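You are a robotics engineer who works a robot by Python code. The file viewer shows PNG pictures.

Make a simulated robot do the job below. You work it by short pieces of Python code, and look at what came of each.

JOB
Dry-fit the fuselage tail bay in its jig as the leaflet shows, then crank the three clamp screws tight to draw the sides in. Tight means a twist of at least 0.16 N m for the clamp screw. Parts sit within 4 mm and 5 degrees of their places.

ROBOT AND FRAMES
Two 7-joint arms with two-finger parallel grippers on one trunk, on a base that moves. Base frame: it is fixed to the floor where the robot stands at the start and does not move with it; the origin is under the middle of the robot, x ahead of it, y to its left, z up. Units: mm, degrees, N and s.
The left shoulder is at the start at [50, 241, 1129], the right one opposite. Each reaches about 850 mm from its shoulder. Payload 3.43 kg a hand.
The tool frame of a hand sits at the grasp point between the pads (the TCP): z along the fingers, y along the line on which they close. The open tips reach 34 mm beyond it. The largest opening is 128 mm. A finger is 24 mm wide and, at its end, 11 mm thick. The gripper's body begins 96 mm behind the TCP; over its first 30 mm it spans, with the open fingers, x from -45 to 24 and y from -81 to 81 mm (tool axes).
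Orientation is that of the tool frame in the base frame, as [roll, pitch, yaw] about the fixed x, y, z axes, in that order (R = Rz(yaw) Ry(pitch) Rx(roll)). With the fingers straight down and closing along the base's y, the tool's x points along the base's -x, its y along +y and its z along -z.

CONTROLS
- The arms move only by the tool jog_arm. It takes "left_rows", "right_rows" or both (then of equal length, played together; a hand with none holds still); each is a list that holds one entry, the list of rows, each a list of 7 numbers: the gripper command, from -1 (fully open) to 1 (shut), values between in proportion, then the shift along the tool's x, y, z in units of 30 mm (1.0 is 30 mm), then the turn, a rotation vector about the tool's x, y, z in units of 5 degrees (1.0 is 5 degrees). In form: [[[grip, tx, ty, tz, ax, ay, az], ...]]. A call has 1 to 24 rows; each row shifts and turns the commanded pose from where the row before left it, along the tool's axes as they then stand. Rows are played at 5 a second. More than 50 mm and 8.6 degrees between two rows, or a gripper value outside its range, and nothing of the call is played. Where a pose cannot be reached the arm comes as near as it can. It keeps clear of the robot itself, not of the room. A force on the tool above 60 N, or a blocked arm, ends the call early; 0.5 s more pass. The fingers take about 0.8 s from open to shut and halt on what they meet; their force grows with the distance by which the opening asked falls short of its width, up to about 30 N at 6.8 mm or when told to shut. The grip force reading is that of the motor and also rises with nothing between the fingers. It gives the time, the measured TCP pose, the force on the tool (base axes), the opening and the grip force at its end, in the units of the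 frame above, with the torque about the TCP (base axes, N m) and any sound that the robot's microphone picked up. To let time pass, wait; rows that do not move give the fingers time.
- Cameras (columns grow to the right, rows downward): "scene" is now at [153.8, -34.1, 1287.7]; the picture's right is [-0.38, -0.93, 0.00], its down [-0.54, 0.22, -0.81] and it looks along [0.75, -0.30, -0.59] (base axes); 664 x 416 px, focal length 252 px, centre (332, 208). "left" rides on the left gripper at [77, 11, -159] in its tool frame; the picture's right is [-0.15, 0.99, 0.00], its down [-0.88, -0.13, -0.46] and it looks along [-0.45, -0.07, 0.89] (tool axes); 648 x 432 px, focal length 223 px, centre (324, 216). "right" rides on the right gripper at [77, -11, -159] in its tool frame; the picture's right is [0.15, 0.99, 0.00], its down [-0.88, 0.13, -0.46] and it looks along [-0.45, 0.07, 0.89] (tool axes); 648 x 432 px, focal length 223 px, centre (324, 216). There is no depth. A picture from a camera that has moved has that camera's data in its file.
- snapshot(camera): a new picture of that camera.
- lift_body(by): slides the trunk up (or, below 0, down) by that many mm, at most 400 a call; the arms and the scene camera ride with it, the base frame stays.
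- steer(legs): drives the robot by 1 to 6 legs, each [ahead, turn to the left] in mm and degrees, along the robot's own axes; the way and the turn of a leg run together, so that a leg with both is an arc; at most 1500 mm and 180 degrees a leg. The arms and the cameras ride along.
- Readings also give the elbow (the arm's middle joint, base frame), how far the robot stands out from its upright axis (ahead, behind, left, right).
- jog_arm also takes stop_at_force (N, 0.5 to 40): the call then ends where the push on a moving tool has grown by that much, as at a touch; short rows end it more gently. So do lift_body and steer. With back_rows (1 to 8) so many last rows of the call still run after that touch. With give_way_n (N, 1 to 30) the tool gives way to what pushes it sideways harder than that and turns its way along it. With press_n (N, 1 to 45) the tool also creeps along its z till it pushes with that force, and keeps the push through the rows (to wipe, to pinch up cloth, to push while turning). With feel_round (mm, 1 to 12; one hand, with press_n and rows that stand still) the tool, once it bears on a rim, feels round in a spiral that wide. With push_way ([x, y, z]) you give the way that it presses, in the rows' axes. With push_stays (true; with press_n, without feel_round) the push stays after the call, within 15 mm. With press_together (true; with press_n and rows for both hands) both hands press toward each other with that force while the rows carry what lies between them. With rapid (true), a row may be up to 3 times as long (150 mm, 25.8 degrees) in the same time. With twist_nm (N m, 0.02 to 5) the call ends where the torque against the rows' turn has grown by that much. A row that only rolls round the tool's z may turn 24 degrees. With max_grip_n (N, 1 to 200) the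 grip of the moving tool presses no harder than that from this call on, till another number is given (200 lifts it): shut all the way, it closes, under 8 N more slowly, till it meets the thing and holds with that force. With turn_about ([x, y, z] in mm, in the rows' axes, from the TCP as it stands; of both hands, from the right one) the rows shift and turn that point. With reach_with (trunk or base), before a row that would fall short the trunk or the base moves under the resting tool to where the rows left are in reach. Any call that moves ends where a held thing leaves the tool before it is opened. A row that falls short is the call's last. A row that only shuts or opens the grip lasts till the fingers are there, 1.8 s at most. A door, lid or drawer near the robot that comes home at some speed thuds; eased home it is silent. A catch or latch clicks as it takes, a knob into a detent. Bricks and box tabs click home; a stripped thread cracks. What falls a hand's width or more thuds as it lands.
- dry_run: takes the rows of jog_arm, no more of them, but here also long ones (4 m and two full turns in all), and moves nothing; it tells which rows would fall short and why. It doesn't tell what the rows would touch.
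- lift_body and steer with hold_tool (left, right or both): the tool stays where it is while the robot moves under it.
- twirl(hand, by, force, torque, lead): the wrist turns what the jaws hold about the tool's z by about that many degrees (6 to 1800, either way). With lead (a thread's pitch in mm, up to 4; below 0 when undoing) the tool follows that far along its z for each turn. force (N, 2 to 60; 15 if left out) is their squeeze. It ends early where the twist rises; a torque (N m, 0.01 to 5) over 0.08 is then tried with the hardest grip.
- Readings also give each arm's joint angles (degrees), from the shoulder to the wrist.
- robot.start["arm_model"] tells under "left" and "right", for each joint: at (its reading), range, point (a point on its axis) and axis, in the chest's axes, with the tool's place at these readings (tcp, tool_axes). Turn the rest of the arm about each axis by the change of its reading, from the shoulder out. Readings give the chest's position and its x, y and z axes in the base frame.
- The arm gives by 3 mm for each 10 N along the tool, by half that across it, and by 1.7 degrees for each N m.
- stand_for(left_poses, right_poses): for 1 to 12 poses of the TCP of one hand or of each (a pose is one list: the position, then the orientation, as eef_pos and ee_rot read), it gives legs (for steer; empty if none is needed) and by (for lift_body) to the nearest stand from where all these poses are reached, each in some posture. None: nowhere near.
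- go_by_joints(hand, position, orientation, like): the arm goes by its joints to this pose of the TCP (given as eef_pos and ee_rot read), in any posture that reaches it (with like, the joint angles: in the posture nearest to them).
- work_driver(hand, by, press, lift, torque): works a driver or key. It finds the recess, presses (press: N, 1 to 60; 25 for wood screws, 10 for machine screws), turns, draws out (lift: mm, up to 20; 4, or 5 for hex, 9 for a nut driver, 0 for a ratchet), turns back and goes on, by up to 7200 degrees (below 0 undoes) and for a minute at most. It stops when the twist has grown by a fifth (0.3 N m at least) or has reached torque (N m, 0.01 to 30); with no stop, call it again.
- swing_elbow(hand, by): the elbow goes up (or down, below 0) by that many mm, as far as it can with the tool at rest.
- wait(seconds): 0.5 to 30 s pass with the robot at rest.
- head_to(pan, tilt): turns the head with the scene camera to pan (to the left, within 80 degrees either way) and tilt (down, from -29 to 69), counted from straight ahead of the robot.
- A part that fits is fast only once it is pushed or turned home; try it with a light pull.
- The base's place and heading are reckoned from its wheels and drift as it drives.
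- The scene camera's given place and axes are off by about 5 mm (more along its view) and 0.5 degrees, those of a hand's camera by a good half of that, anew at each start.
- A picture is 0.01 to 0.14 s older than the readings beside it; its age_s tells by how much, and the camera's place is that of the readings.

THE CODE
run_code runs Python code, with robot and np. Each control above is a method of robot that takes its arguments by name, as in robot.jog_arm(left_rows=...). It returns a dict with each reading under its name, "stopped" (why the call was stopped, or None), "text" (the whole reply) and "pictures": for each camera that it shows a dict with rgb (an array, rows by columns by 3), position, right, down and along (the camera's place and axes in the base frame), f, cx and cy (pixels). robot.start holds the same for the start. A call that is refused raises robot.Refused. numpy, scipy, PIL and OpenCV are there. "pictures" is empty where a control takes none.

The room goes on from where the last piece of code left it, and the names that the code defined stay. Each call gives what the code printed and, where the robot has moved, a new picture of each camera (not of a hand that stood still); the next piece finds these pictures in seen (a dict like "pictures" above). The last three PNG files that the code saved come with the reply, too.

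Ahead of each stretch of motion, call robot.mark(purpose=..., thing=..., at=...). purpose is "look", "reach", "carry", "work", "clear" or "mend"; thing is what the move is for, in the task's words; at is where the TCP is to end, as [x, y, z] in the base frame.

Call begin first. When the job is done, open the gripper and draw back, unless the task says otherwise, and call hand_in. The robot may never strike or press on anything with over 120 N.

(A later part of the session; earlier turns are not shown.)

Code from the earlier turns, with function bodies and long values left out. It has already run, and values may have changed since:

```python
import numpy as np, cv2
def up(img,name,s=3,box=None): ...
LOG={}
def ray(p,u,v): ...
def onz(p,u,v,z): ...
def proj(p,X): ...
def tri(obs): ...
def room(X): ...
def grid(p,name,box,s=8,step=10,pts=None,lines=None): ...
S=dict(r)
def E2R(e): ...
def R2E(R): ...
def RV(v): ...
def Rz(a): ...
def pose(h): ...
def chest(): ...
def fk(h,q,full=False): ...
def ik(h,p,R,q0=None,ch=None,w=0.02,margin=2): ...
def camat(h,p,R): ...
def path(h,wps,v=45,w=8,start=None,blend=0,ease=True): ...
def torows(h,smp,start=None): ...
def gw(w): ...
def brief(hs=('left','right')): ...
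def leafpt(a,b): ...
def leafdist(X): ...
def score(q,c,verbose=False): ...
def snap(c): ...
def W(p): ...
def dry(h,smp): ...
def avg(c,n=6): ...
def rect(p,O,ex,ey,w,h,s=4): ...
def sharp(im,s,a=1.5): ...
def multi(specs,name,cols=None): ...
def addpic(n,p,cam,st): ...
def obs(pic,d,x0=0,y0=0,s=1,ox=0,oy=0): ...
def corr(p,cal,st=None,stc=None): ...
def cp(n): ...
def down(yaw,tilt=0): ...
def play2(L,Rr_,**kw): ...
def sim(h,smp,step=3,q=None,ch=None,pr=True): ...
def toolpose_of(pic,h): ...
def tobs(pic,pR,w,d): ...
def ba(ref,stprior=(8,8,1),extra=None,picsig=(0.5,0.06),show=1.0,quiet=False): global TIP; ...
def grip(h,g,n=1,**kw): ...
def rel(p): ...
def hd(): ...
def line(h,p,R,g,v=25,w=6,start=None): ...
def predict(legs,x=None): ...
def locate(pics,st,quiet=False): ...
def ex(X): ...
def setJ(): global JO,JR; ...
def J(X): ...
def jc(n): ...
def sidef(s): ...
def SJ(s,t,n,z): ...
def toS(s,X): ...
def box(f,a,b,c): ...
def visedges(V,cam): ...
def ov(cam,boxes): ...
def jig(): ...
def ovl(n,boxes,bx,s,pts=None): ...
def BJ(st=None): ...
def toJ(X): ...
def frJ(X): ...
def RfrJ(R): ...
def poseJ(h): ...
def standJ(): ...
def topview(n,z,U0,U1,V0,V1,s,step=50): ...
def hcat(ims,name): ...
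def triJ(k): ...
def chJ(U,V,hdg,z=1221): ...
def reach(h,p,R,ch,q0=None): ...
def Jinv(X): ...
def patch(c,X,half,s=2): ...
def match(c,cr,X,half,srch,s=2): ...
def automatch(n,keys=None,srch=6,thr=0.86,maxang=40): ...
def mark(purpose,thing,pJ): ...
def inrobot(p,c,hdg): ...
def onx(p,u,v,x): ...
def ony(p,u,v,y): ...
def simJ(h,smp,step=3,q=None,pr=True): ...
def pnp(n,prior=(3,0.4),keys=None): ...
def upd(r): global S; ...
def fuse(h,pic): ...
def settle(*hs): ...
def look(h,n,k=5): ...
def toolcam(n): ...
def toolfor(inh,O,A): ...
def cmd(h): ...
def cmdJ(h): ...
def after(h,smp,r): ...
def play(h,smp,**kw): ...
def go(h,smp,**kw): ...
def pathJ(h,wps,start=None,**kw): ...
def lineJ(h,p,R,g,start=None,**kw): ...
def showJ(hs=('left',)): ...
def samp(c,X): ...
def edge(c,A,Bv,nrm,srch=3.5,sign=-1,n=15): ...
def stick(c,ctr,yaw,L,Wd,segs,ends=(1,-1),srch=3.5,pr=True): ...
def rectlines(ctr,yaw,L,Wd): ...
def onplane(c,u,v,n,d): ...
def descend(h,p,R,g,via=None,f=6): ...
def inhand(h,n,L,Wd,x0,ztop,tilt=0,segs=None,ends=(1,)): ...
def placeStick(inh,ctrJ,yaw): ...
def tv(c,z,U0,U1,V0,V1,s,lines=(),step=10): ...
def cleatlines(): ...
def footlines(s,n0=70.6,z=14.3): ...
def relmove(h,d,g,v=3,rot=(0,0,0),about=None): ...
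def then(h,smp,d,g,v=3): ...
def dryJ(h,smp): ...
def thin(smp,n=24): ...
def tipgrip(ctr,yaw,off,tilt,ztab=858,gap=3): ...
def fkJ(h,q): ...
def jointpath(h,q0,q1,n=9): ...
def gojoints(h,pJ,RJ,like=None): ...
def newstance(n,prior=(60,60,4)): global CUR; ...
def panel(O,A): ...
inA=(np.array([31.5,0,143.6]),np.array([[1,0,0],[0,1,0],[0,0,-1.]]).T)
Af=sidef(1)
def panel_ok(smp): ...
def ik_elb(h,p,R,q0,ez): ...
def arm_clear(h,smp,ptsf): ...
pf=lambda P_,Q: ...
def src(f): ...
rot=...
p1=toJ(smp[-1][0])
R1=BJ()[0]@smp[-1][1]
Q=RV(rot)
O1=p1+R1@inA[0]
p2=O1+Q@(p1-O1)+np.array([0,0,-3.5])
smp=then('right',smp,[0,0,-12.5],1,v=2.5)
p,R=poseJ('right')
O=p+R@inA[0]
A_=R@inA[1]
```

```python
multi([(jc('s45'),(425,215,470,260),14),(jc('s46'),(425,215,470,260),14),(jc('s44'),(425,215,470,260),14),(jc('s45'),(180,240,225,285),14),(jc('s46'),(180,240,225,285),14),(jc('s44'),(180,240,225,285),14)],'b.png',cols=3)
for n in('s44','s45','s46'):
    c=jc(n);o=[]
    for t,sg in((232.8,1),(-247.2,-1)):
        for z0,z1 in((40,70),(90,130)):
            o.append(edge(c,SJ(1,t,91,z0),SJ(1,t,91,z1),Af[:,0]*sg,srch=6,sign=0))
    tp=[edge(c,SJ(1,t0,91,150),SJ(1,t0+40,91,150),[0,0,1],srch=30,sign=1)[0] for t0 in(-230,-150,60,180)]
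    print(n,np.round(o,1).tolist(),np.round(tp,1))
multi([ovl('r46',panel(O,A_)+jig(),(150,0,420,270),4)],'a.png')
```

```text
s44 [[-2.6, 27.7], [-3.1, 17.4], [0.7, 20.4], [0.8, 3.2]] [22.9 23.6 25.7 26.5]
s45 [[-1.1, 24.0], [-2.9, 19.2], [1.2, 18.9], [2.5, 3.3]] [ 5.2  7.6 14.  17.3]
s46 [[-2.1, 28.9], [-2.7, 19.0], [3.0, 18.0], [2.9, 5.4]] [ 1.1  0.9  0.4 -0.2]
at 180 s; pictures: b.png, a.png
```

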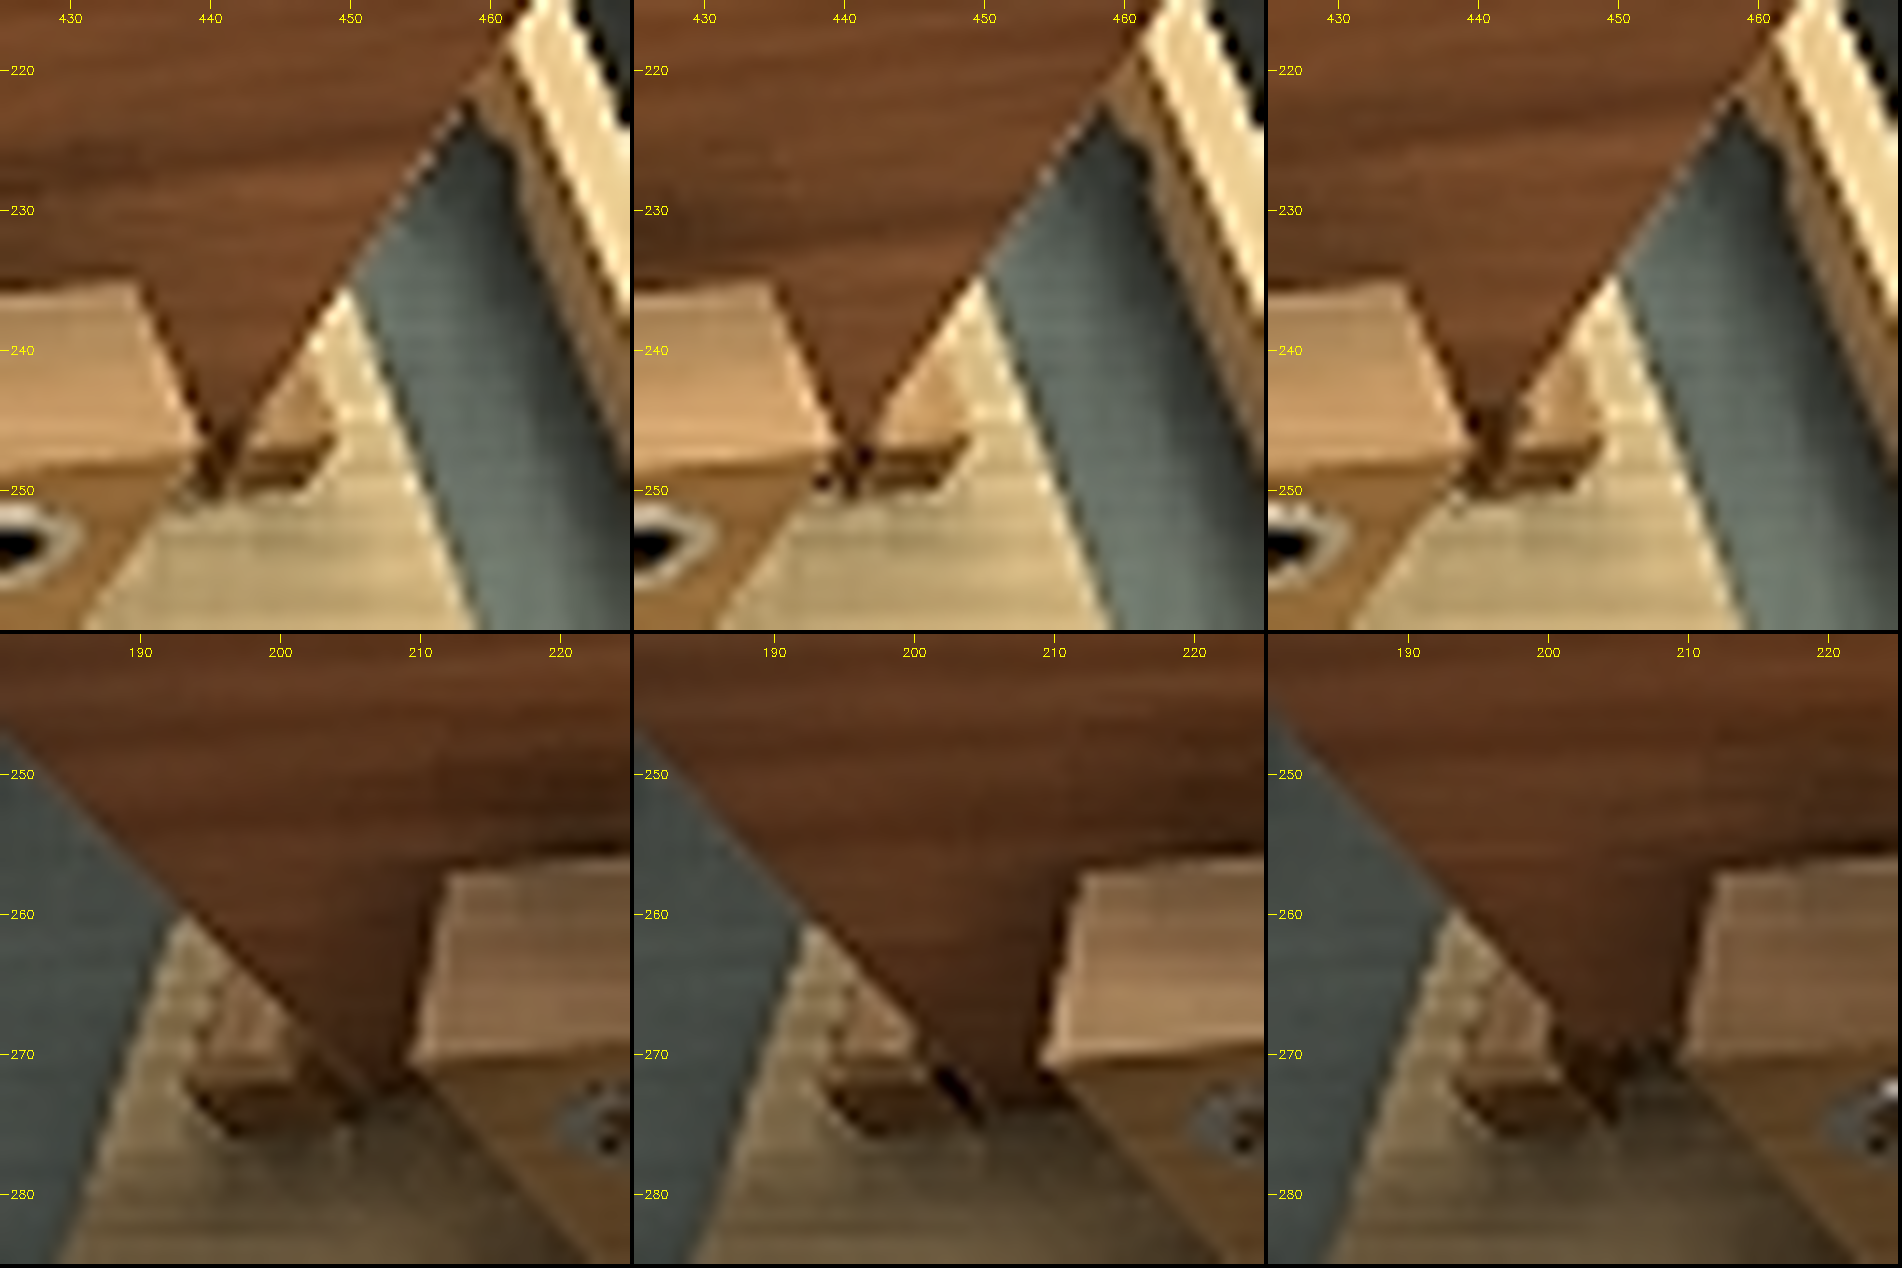

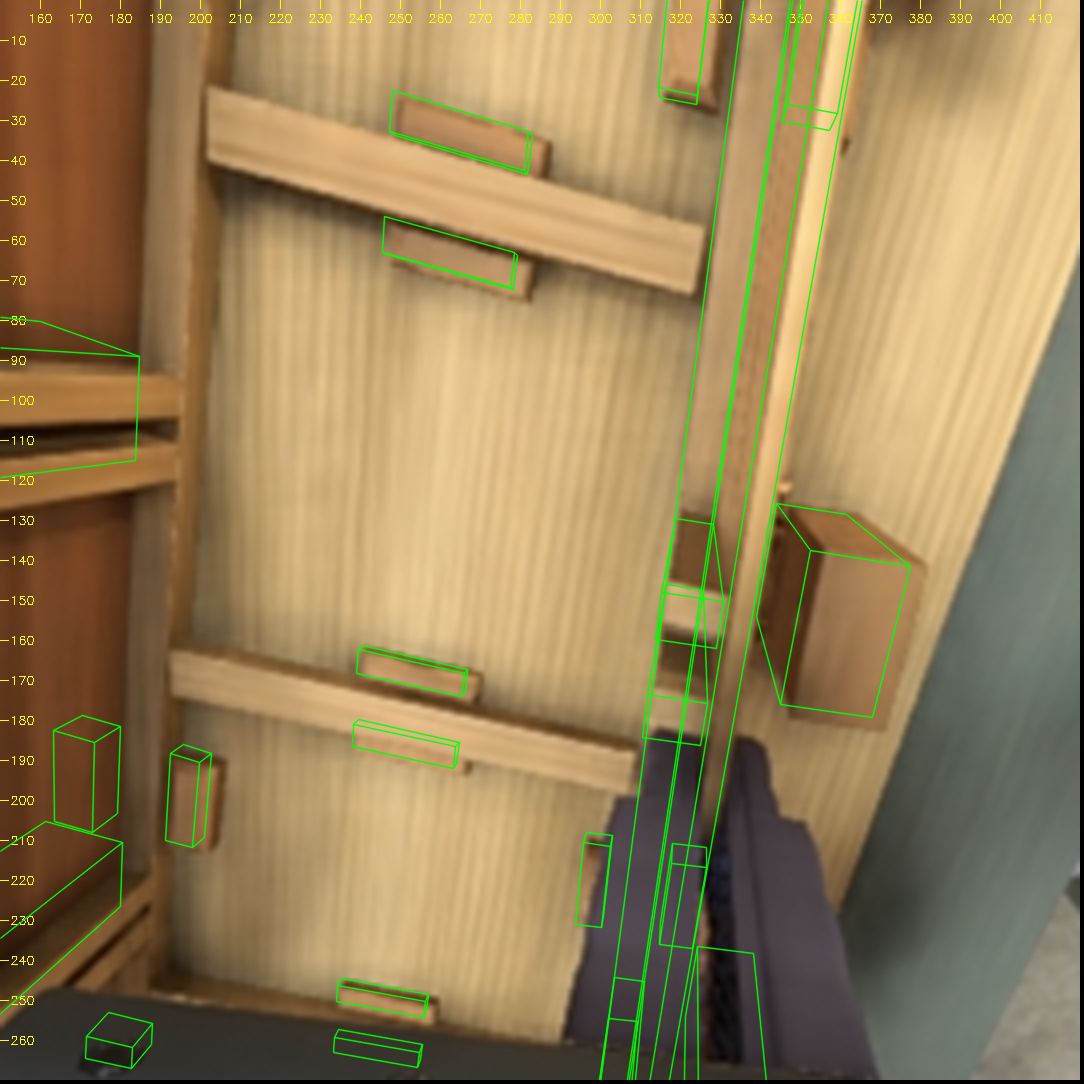

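```python
p,R=cmdJ('right')
tgt=np.array([30,440,1070.])
mark('clear','front side',tgt)
grip('right',gw(22));showJ(('right',))
smp=lineJ('right',p+[0,0,25],R,gw(22),v=14)
st=(toJ(smp[-1][0]),BJ()[0]@smp[-1][1])
smp+=pathJ('right',[(p+[0,0,85],R,gw(22)),(np.array([70,200,1115.]),down(135),gw(30)),(tgt,down(180),gw(30))],v=42,w=7,start=st)
print(len(smp));simJ('right',smp,step=4)
go('right',smp);showJ(('right',))
c=look('right','r47');cs=look('scene','s47');cl=look('left','l47')
```

```text
t 181.1 stopped: 
  right J [  84.1  -32.1 1020.8] [179.9   0.6  94.7] F [0.3 0.3 1.4] T [-0.01, 0.01, 0.01] w 21.7 0.0 q [120, -12, -113, 86, -56, 66, 154] elb [ 201.  222. 1366.]
17
0 [ 120  -12 -112   85  -55   68  153] 0.0 tcp [  84.  -34. 1033.] elb [ 205.  225. 1369.]
4 [ 125   -2 -107   87  -52   77  142] 0.0 tcp [  82.   11. 1105.] elb [ 224.  271. 1397.]
8 [ 123   22 -108   98  -60   83  104] 0.0 tcp [  72.  167. 1113.] elb [ 265.  395. 1378.]
12 [ 118   39 -110   93  -69   87   57] 0.0 tcp [  51.  315. 1093.] elb [ 310.  467. 1336.]
16 [ 113   45 -111   77  -74   89   13] 0.0 tcp [  30.  440. 1070.] elb [ 327.  490. 1306.]
 dev right [-0.65  1.2  -0.27] [0.02 0.05 0.12]
t 185.0 stopped: 
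  right J [  29.4  441.2 1069.7] [ 180.    -0.1 -179.9] F [-1.   0.5  0.1] T [-0.03, -0.01, -0.04] w 29.6 0.1 q [112, 45, -111, 77, -74, 89, 13] elb [ 323.  488. 1303.]
at 185 s; pictures: scene, right
```

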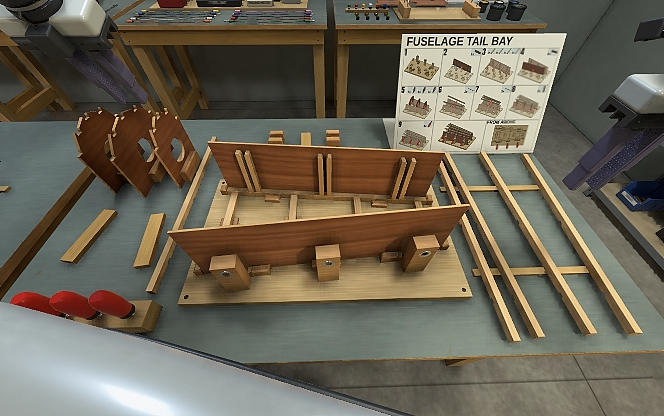

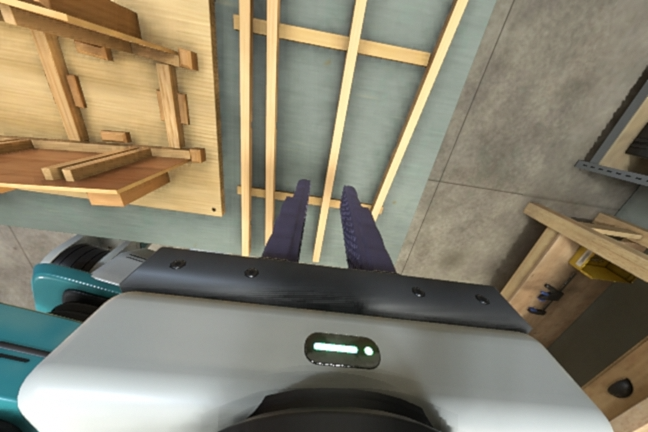

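```python
Ab=sidef(-1)
PB=panel(SJ(-1,-6.0,85.3,0),Ab);PF=panel(SJ(1,-7.2,89.3,0),Af)
multi([ovl('r47',PB+PF+jig(),(0,0,260,230),6)],'a.png')
multi([(jc('s47'),(60,90,220,210),10)],'b.png')
multi([(jc('l47'),(170,85,380,265),8)],'c.png')
```

```text
at 185 s; pictures: a.png, b.png, c.png
```

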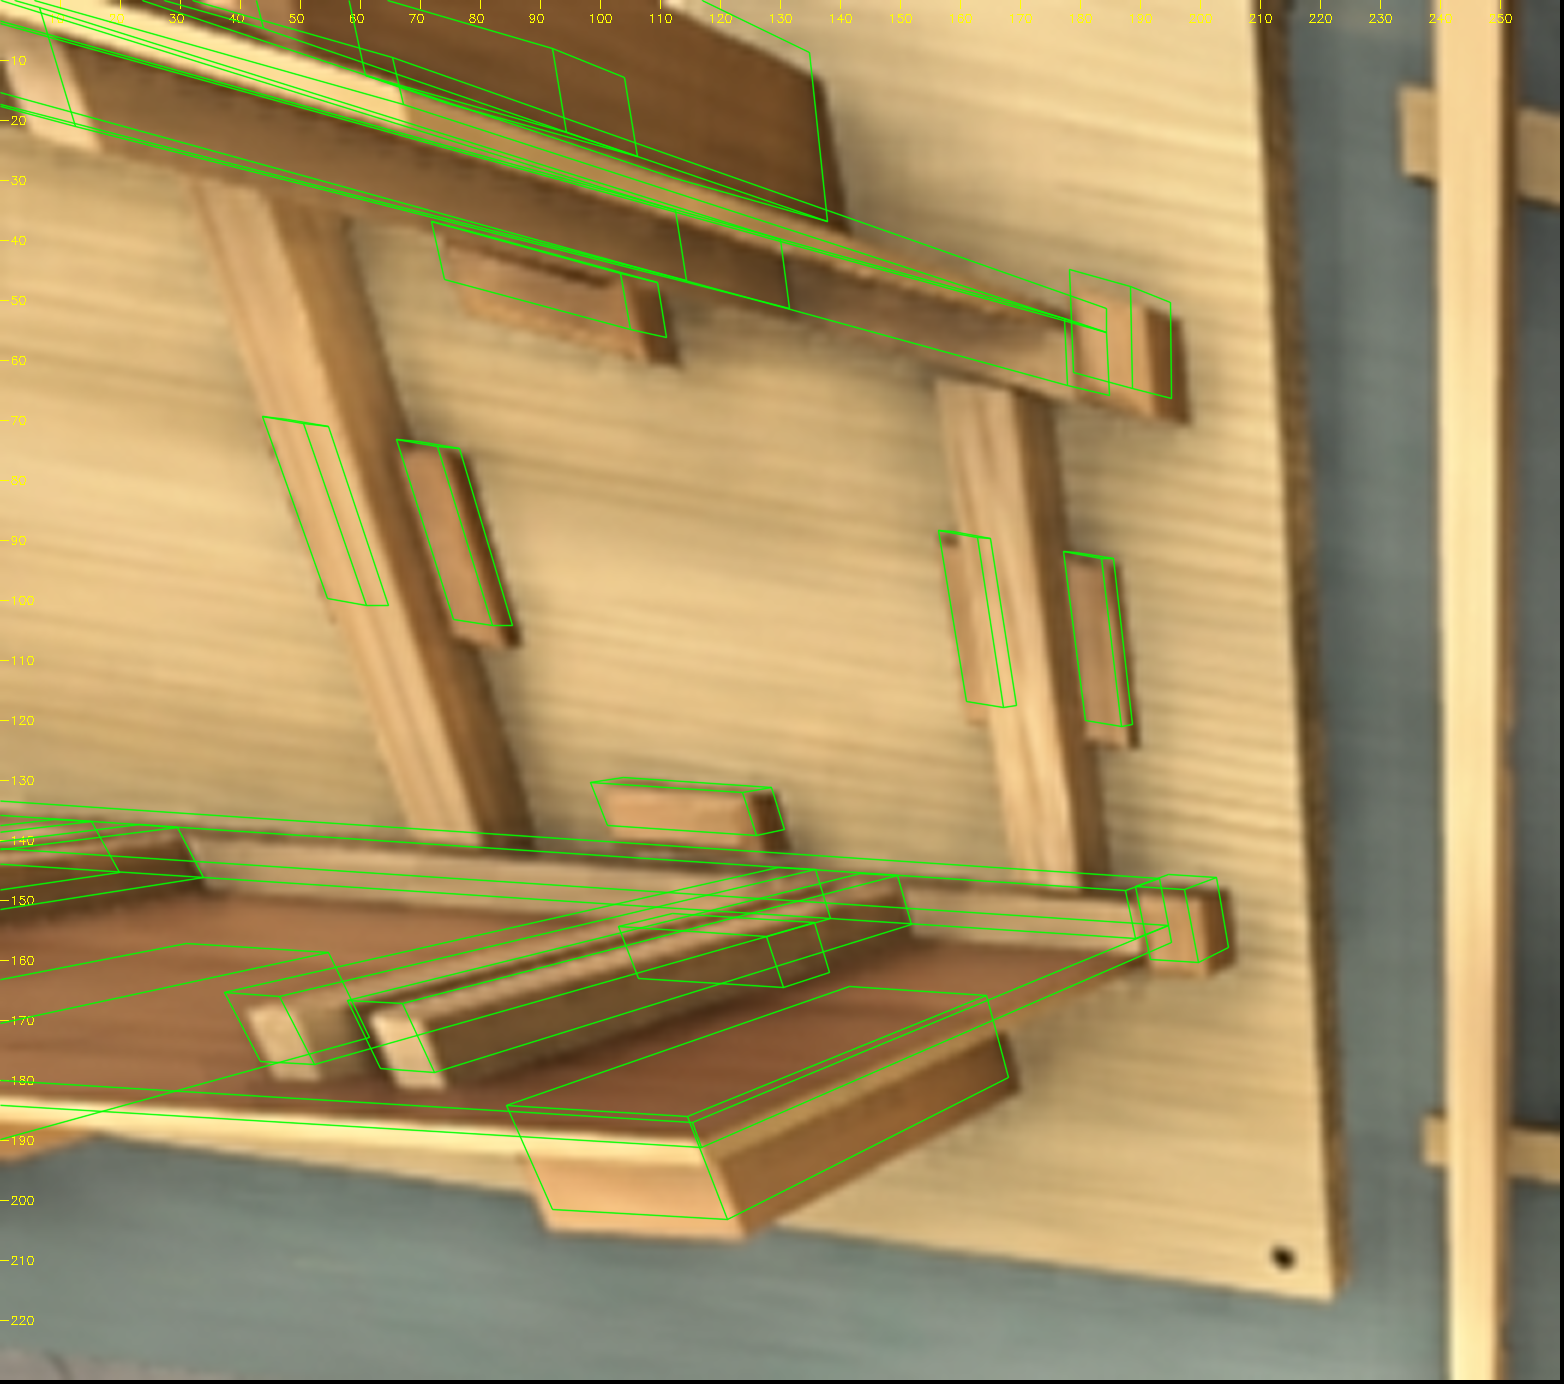

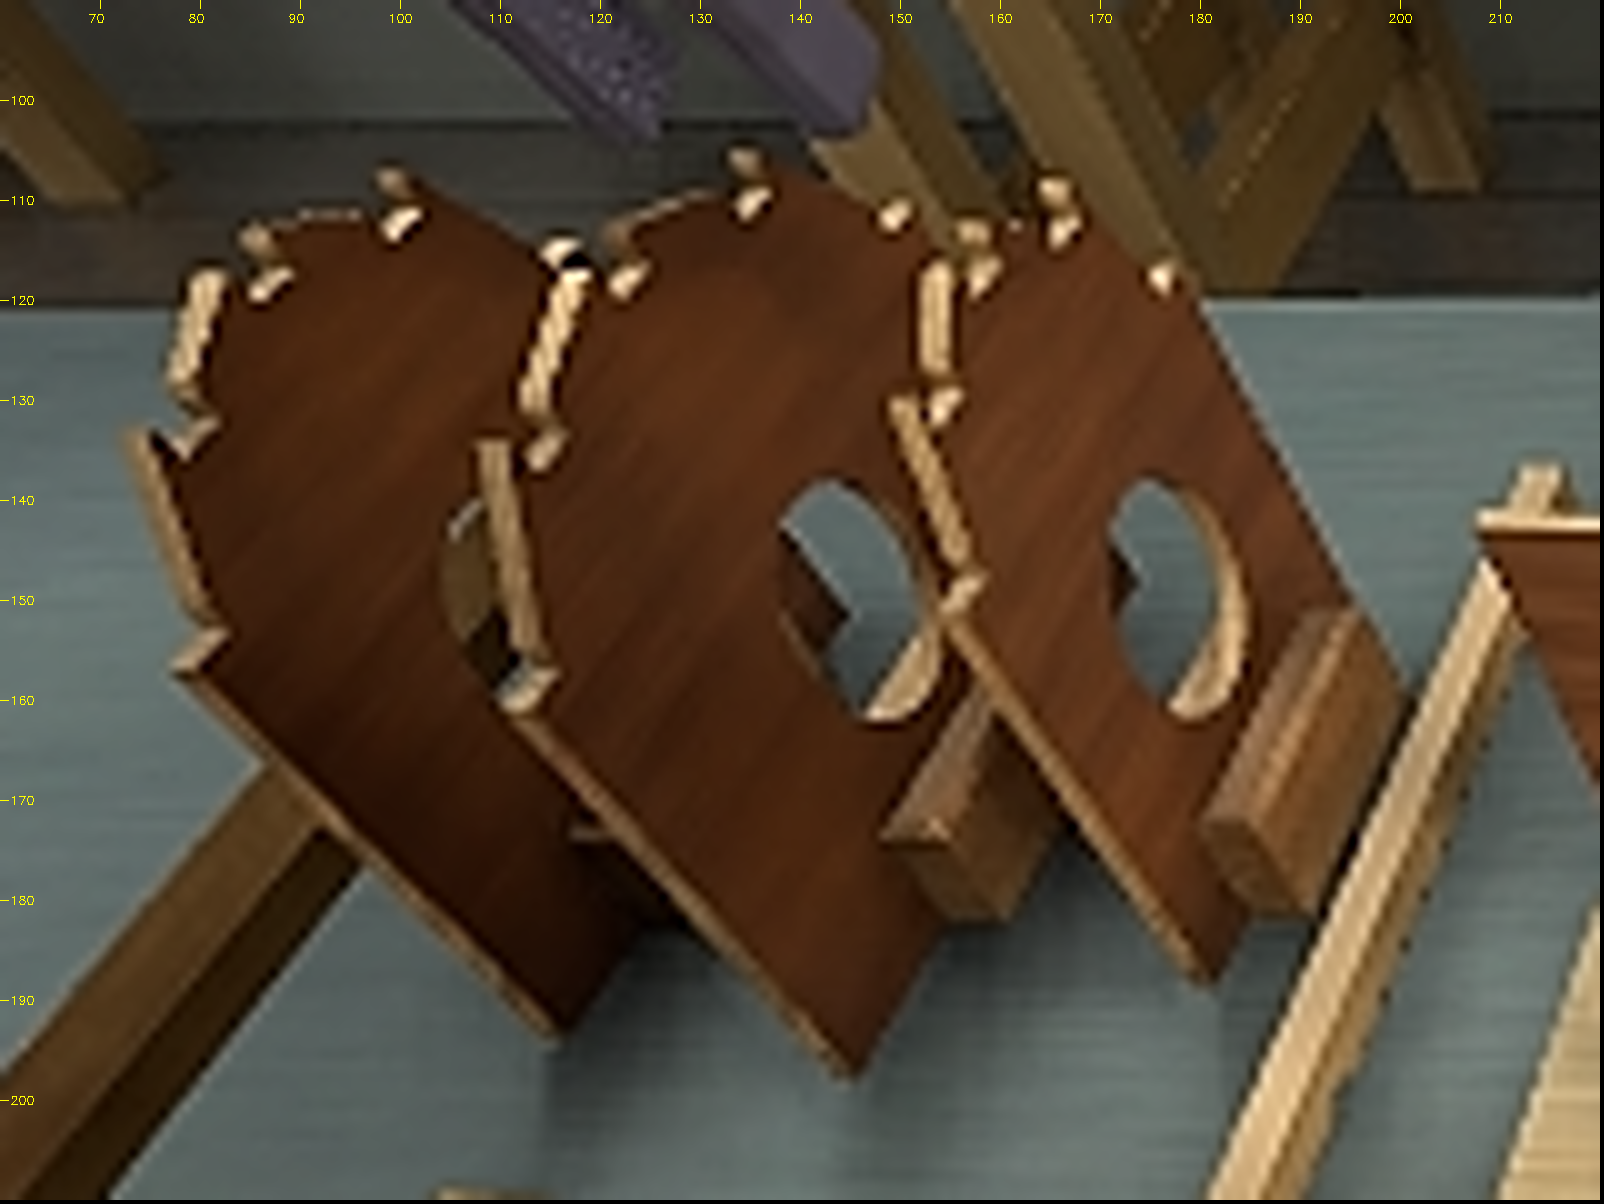

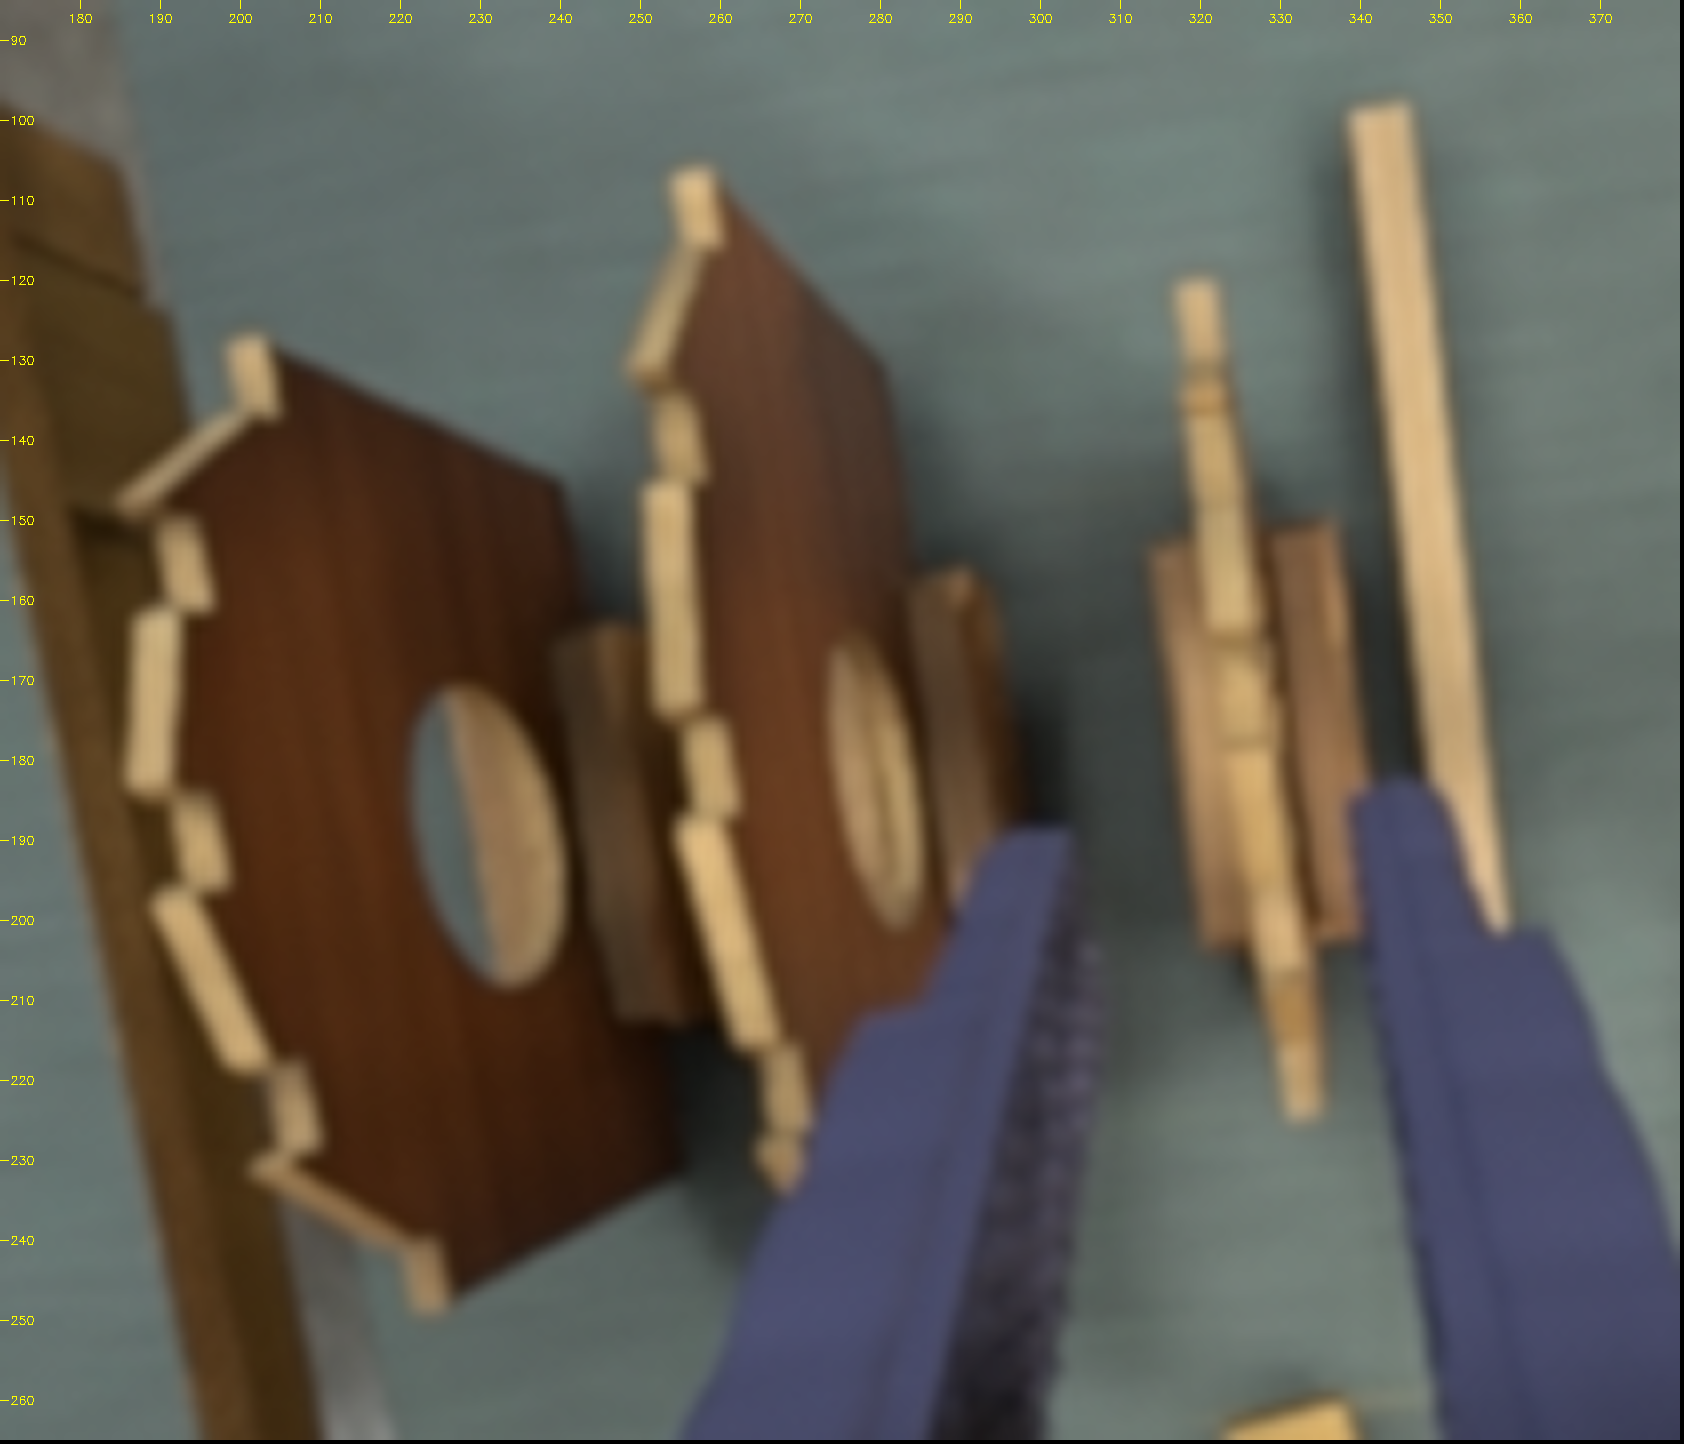

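```python
cl=jc('l47');cs=jc('s47')
def tr(a,b):
    A_=[];B_=[]
    for c,(u,v) in((cl,a),(cs,b)):
        d=ray(c,u,v);d=d/np.linalg.norm(d);M=np.eye(3)-np.outer(d,d);A_.append(M);B_.append(M@c['position'])
    X=np.linalg.lstsq(np.vstack(A_),np.hstack(B_),rcond=None)[0]
    return np.round(X,1),np.round(np.array(proj(cl,X))-a,1),np.round(np.array(proj(cs,X))-b,1)
print('Fa near shoulder',tr((333,225),(155,151.7)))
print('Fa far shoulder',tr((319.4,119.8),(176.8,116.3)))
print('Fc near shoulder',tr((224.2,249.2),(78.3,157.3)))
print('Fc far shoulder',tr((200.7,127),(117,113.8)))
print('Fb far shoulder',tr((256.5,106),(150,110)))
print('Fc bottom near',tr((255.5,232),(115.5,194.3)))
print('Fc peak near',tr((203.5,230.5),(73.5,132.8)))
print('Fc centre near',tr((191.5,196.5),(81,117)))
print('Fc centre far',tr((188.7,184.5),(85.5,112.8)))
print('Fc peak far',tr((186.5,149.3),(99,107)))
for nm,pts in dict(Fa=[(333,225),(319.4,119.8)],Fc=[(224.2,249.2),(200.7,127)],Fb=[(256.5,106)]).items():
    print(nm,[np.round(onz(cl,*q,858+124.5),1) for q in pts])
print('Fb near shoulder s',onz(cs,111.8,161.3,858+124.5),'bottom',onz(cs,145,198,858),'Fa bottom',onz(cs,180.7,189,858),'Fc bottom',onz(cs,115.5,194.3,858))
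for q in[(224.2,249.2),(223,240),(203.5,230.5),(207.5,229.3),(205.7,218),(201,219),(191.5,196.5),(196.3,196.3),(194,184),(188.7,184.5),(189.7,161.5),(194,161.3),(192,150),(186.5,149.3),(202.5,137),(200.7,127)]:
    print(q,np.round(onplane(cl,*q,np.array([0,1.,0]),-538)-[-218,0,858],1))
```

```text
Traceback (most recent call last):
  File "code98", line 8, in <module>
    print('Fa near shoulder',tr((333,225),(155,151.7)))
                             ~~^^^^^^^^^^^^^^^^^^^^^^^
  File "code98", line 5, in tr
    d=ray(c,u,v);d=d/np.linalg.norm(d);M=np.eye(3)-np.outer(d,d);A_.append(M);B_.append(M@c['position'])
                                         ~~~~~~~~~^~~~~~~~~~~~~~
ValueError: operands could not be broadcast together with shapes (3,3) (6,6)
at 185 s; pictures: none, as the robot has not moved
```

```python
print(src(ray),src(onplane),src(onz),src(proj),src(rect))
def trc(*obs_):
    A_=[];B_=[]
    for c,(u,v) in obs_:
        o,d=ray(c,u,v);d=d/np.linalg.norm(d);M=np.eye(3)-np.outer(d,d);A_.append(M);B_.append(M@o)
    X=np.linalg.lstsq(np.vstack(A_),np.hstack(B_),rcond=None)[0]
    return np.round(X,1),[np.round(np.array(proj(c,X))-q,1).tolist() for c,q in obs_]
tr=lambda a,b:trc((cl,a),(cs,b))
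print('Fa near shoulder',tr((333,225),(155,151.7)))
print('Fa far shoulder',tr((319.4,119.8),(176.8,116.3)))
print('Fc near shoulder',tr((224.2,249.2),(78.3,157.3)))
print('Fc far shoulder',tr((200.7,127),(117,113.8)))
print('Fb far shoulder',tr((256.5,106),(150,110)))
print('Fc bottom near',tr((255.5,232),(115.5,194.3)))
print('Fc peak near',tr((203.5,230.5),(73.5,132.8)))
print('Fc centre near',tr((191.5,196.5),(81,117)))
print('Fc centre far',tr((188.7,184.5),(85.5,112.8)))
print('Fc peak far',tr((186.5,149.3),(99,107)))
for nm,pts in dict(Fa=[(333,225),(319.4,119.8)],Fc=[(224.2,249.2),(200.7,127)],Fb=[(256.5,106)]).items():
    print(nm,[np.round(onz(cl,*q,858+124.5),1) for q in pts])
print('Fb near shoulder s',onz(cs,111.8,161.3,858+124.5),'bottom',onz(cs,145,198,858),'Fa bottom',onz(cs,180.7,189,858),'Fc bottom',onz(cs,115.5,194.3,858))
for q in[(224.2,249.2),(223,240),(203.5,230.5),(207.5,229.3),(205.7,218),(201,219),(191.5,196.5),(196.3,196.3),(194,184),(188.7,184.5),(189.7,161.5),(194,161.3),(192,150),(186.5,149.3),(202.5,137),(200.7,127)]:
    print(q,np.round(onplane(cl,*q,np.array([0,1.,0]),-538)-[-218,0,858],1))
```

```text
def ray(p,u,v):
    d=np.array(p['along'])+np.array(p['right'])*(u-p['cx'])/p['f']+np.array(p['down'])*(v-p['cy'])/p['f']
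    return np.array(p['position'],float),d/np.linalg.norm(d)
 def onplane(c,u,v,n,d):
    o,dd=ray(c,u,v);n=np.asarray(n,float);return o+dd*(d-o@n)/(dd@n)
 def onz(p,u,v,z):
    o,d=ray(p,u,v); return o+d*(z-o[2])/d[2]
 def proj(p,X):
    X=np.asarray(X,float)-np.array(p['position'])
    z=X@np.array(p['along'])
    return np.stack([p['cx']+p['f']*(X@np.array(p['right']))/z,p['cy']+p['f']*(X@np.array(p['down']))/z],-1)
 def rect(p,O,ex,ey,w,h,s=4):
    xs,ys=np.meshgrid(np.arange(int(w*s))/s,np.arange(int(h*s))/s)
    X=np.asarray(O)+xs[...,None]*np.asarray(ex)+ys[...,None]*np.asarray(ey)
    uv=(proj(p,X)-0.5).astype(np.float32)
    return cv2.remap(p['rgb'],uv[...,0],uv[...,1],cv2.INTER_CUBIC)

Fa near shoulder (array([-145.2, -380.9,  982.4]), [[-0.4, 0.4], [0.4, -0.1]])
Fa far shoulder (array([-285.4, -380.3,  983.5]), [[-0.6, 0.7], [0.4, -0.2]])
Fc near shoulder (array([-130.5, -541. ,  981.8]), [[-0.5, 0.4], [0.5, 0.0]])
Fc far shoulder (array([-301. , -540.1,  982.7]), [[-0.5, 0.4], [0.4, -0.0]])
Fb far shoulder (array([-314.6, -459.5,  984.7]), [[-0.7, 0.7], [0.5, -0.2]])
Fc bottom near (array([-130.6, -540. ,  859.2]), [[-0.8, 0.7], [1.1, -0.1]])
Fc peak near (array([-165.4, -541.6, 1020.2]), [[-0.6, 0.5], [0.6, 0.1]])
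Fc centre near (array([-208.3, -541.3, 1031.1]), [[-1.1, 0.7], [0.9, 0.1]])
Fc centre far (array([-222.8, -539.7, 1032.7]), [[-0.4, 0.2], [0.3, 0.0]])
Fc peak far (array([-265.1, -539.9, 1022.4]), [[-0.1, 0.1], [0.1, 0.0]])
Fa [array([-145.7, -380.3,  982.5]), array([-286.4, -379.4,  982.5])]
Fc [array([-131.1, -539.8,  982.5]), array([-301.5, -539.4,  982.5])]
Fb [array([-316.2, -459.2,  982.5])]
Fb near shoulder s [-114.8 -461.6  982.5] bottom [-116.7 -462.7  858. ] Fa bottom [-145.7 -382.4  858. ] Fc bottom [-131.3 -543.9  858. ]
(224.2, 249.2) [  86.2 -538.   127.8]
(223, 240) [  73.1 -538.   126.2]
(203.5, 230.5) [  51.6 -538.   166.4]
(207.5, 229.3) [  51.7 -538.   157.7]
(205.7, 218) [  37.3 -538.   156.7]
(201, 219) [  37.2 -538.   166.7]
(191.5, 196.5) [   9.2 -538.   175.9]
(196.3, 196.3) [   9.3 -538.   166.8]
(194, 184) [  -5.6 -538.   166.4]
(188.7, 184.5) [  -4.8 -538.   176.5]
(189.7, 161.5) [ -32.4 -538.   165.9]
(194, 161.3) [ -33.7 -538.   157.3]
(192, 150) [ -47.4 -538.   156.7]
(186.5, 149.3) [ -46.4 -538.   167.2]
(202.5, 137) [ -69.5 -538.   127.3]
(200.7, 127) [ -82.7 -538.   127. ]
at 185 s; pictures: none, as the robot has not moved
```

```python
FW=dict(a=139.5,c=169.5,b=199.5);FV=dict(a=-380.,c=-540.,b=-460.);FT=dict(a=170.,c=0.,b=-170.);FU=-215.8
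def fprof(w):
    xo=42*w/169.5
    h=[(w/2,0),(w/2,124.5),(w/2-12.5,124.5),(xo+7,164),(xo+7,155),(xo-7,155),(xo-7,164.5),(7,174.5),(7,165)]
    return h+[(-x,z) for x,z in h[::-1]]
def flines(O,A,w,th=6):
    P=fprof(w);L=[]
    for y in(-th/2,th/2):
        Q=[O+A@np.array([x,y,z]) for x,z in P];L+=[(Q[i],Q[(i+1)%len(Q)]) for i in range(len(Q))]
    L+=[(O+A@np.array([x,-th/2,z]),O+A@np.array([x,th/2,z])) for x,z in P]
    return L
L=sum([flines(np.array([FU,FV[k],858]),np.eye(3),FW[k]) for k in 'abc'],[])
multi([(cl,(170,85,380,265),8,dict(lines=L))],'c.png')
Rf=down(180,20);q=S['left_joint angles']
for k in 'acb':
    for p in([FU+5,FV[k],1021],[FU+5,FV[k],1205],[-5,FT[k],1205],[-5,FT[k],1055]):
        q,e,pts=ik('left',frJ(p),RfrJ(Rf),q);print(k,p,np.round(q).astype(int),round(e,1),'elb',np.round(toJ(pts[3])))
```

```text
a [-210.8, -380.0, 1021] [ 106   70 -109   77  -92   70   24] 0.0 elb [ 155. -475. 1251.]
a [-210.8, -380.0, 1205] [ 124   60 -103   63  -89   93   16] 0.0 elb [ 140. -445. 1312.]
a [-5, 170.0, 1205] [124  -4 -97  68 -76  93  85] 0.0 elb [ 111. -126. 1390.]
a [-5, 170.0, 1055] [ 112   -2 -106   81  -86   80   97] 0.0 elb [  79. -126. 1331.]
c [-210.8, -540.0, 1021] [ 104   72 -108   50  -81   70   -8] 0.0 elb [ 165. -483. 1244.]
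c [-210.8, -540.0, 1205] [ 124   56 -108   25  -85   92  -18] 0.0 elb [ 128. -429. 1321.]
c [-5, 0.0, 1205] [ 136   27 -107  102  -69   87   85] 0.0 elb [ 120. -297. 1422.]
c [-5, 0.0, 1055] [ 123   27 -116  115  -87   72   99] 0.0 elb [  81. -286. 1370.]
b [-210.8, -460.0, 1021] [ 115   72 -121   67  -83   66    9] 0.0 elb [ 169. -484. 1259.]
b [-210.8, -460.0, 1205] [ 131   61 -117   51  -82   89    2] 0.0 elb [ 152. -451. 1324.]
b [-5, -170.0, 1205] [ 146   58 -114  118  -73   93   71] 0.0 elb [ 177. -447. 1368.]
b [-5, -170.0, 1055] [ 131   63 -124  132  -94   78   82] 0.0 elb [ 156. -457. 1318.]
at 185 s; pictures: c.png
```

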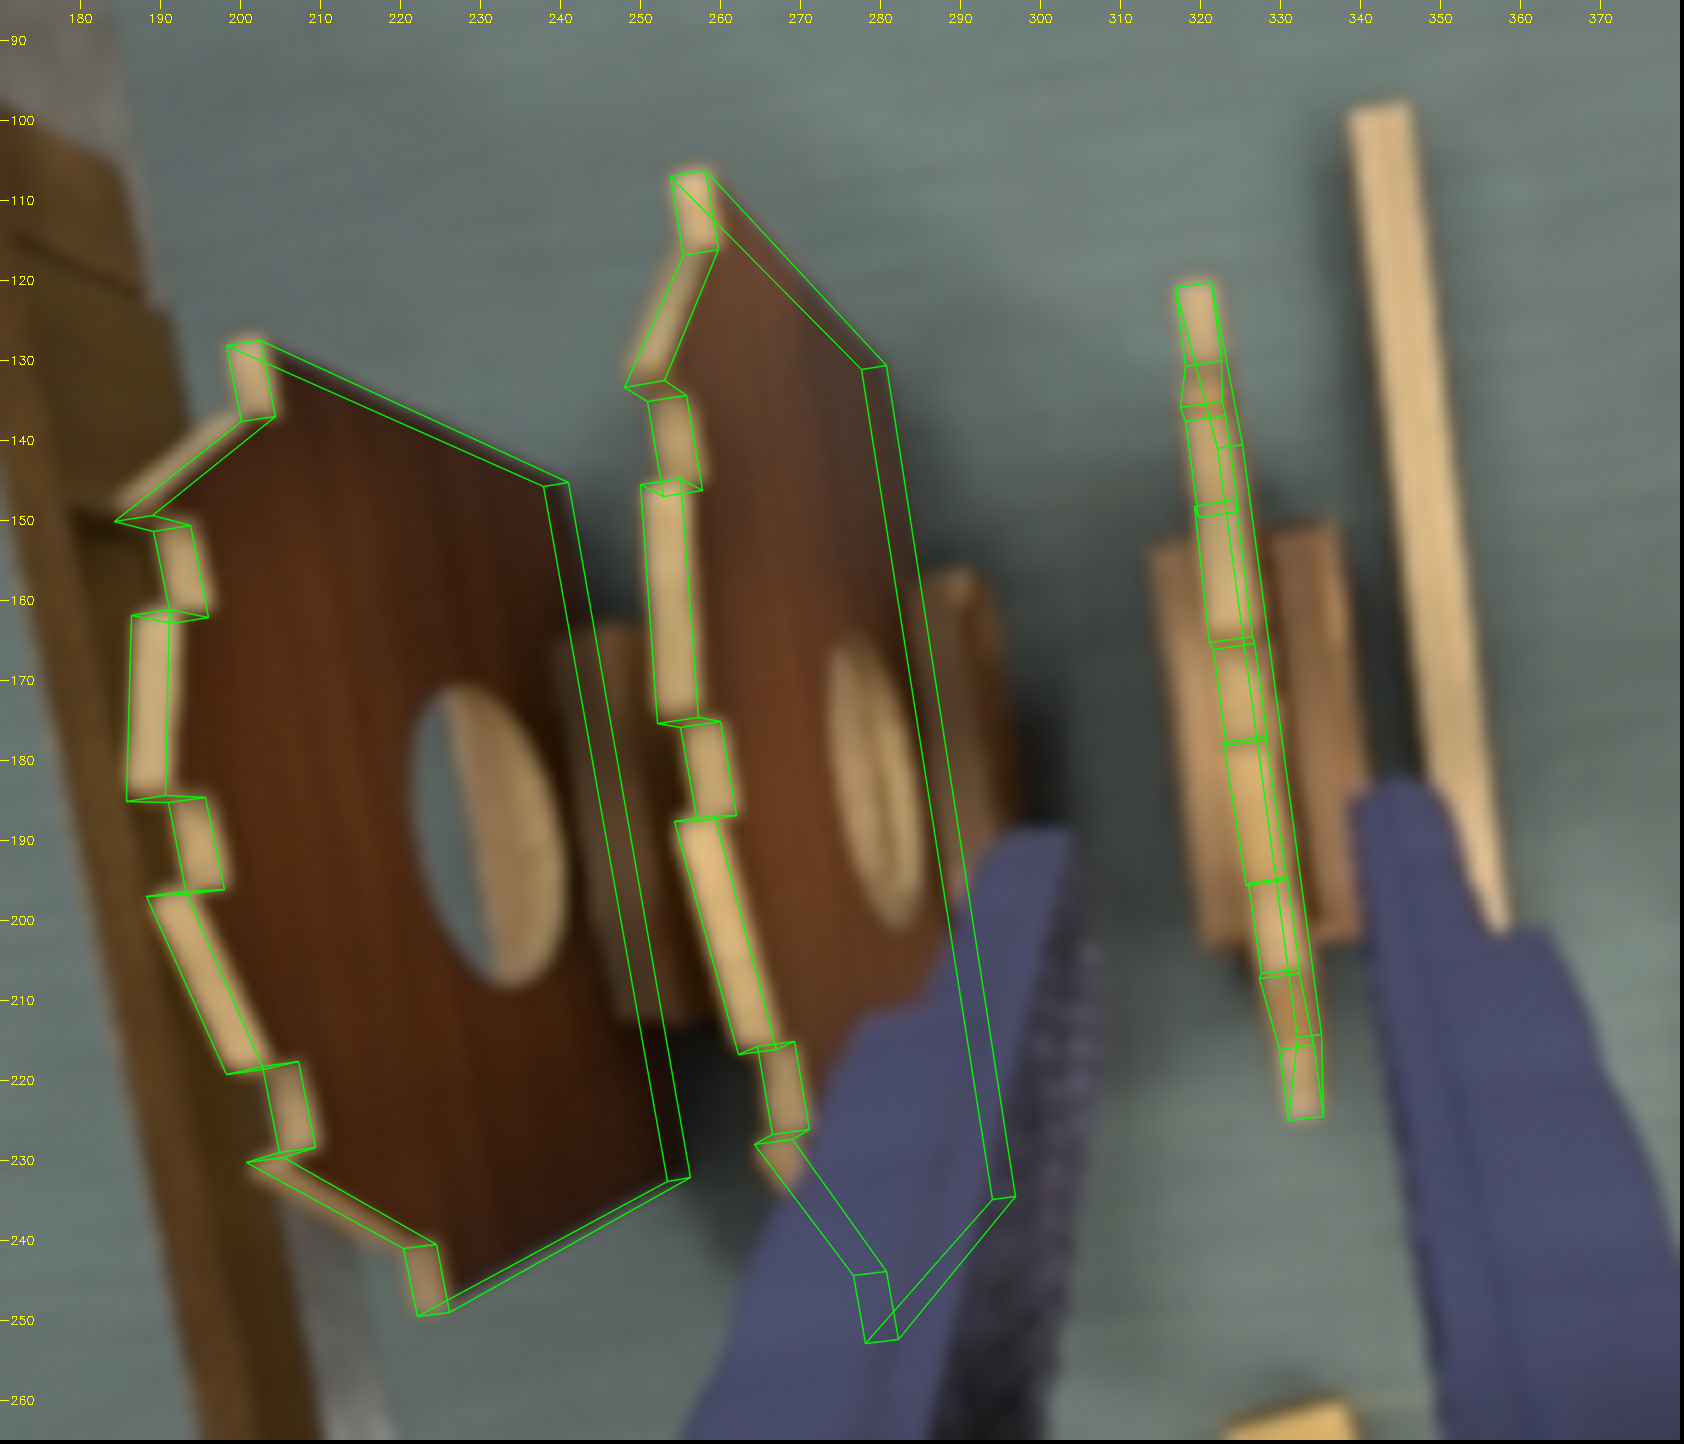

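```python
pg=np.array([FU+5,FV['a'],1021.])
mark('reach','small former',pg)
smp=pathJ('left',[(pg-Rf[:,2]*55,Rf,gw(30)),(pg,Rf,gw(30))],v=22)
go('left',smp);showJ()
c=look('left','l48')
multi([(c,(200,0,460,300),4,dict(lines=flines(np.array([FU,FV['a'],858]),np.eye(3),FW['a'])))],'a.png')
```

```text
dev left [-1.31 -2.03 -0.68] [ 0.09 -0.01 -0.21]
t 186.5 stopped: 
  left J [-212.1 -382.  1020.3] [179.9 -20.  179.8] F [-0.6  0.6 -0.2] T [0.01, 0.01, 0.03] w 29.9 0.1 q [105, 70, -107, 77, -92, 70, 23] elb [ 154. -478. 1250.]
at 186 s; pictures: scene, left, a.png
```

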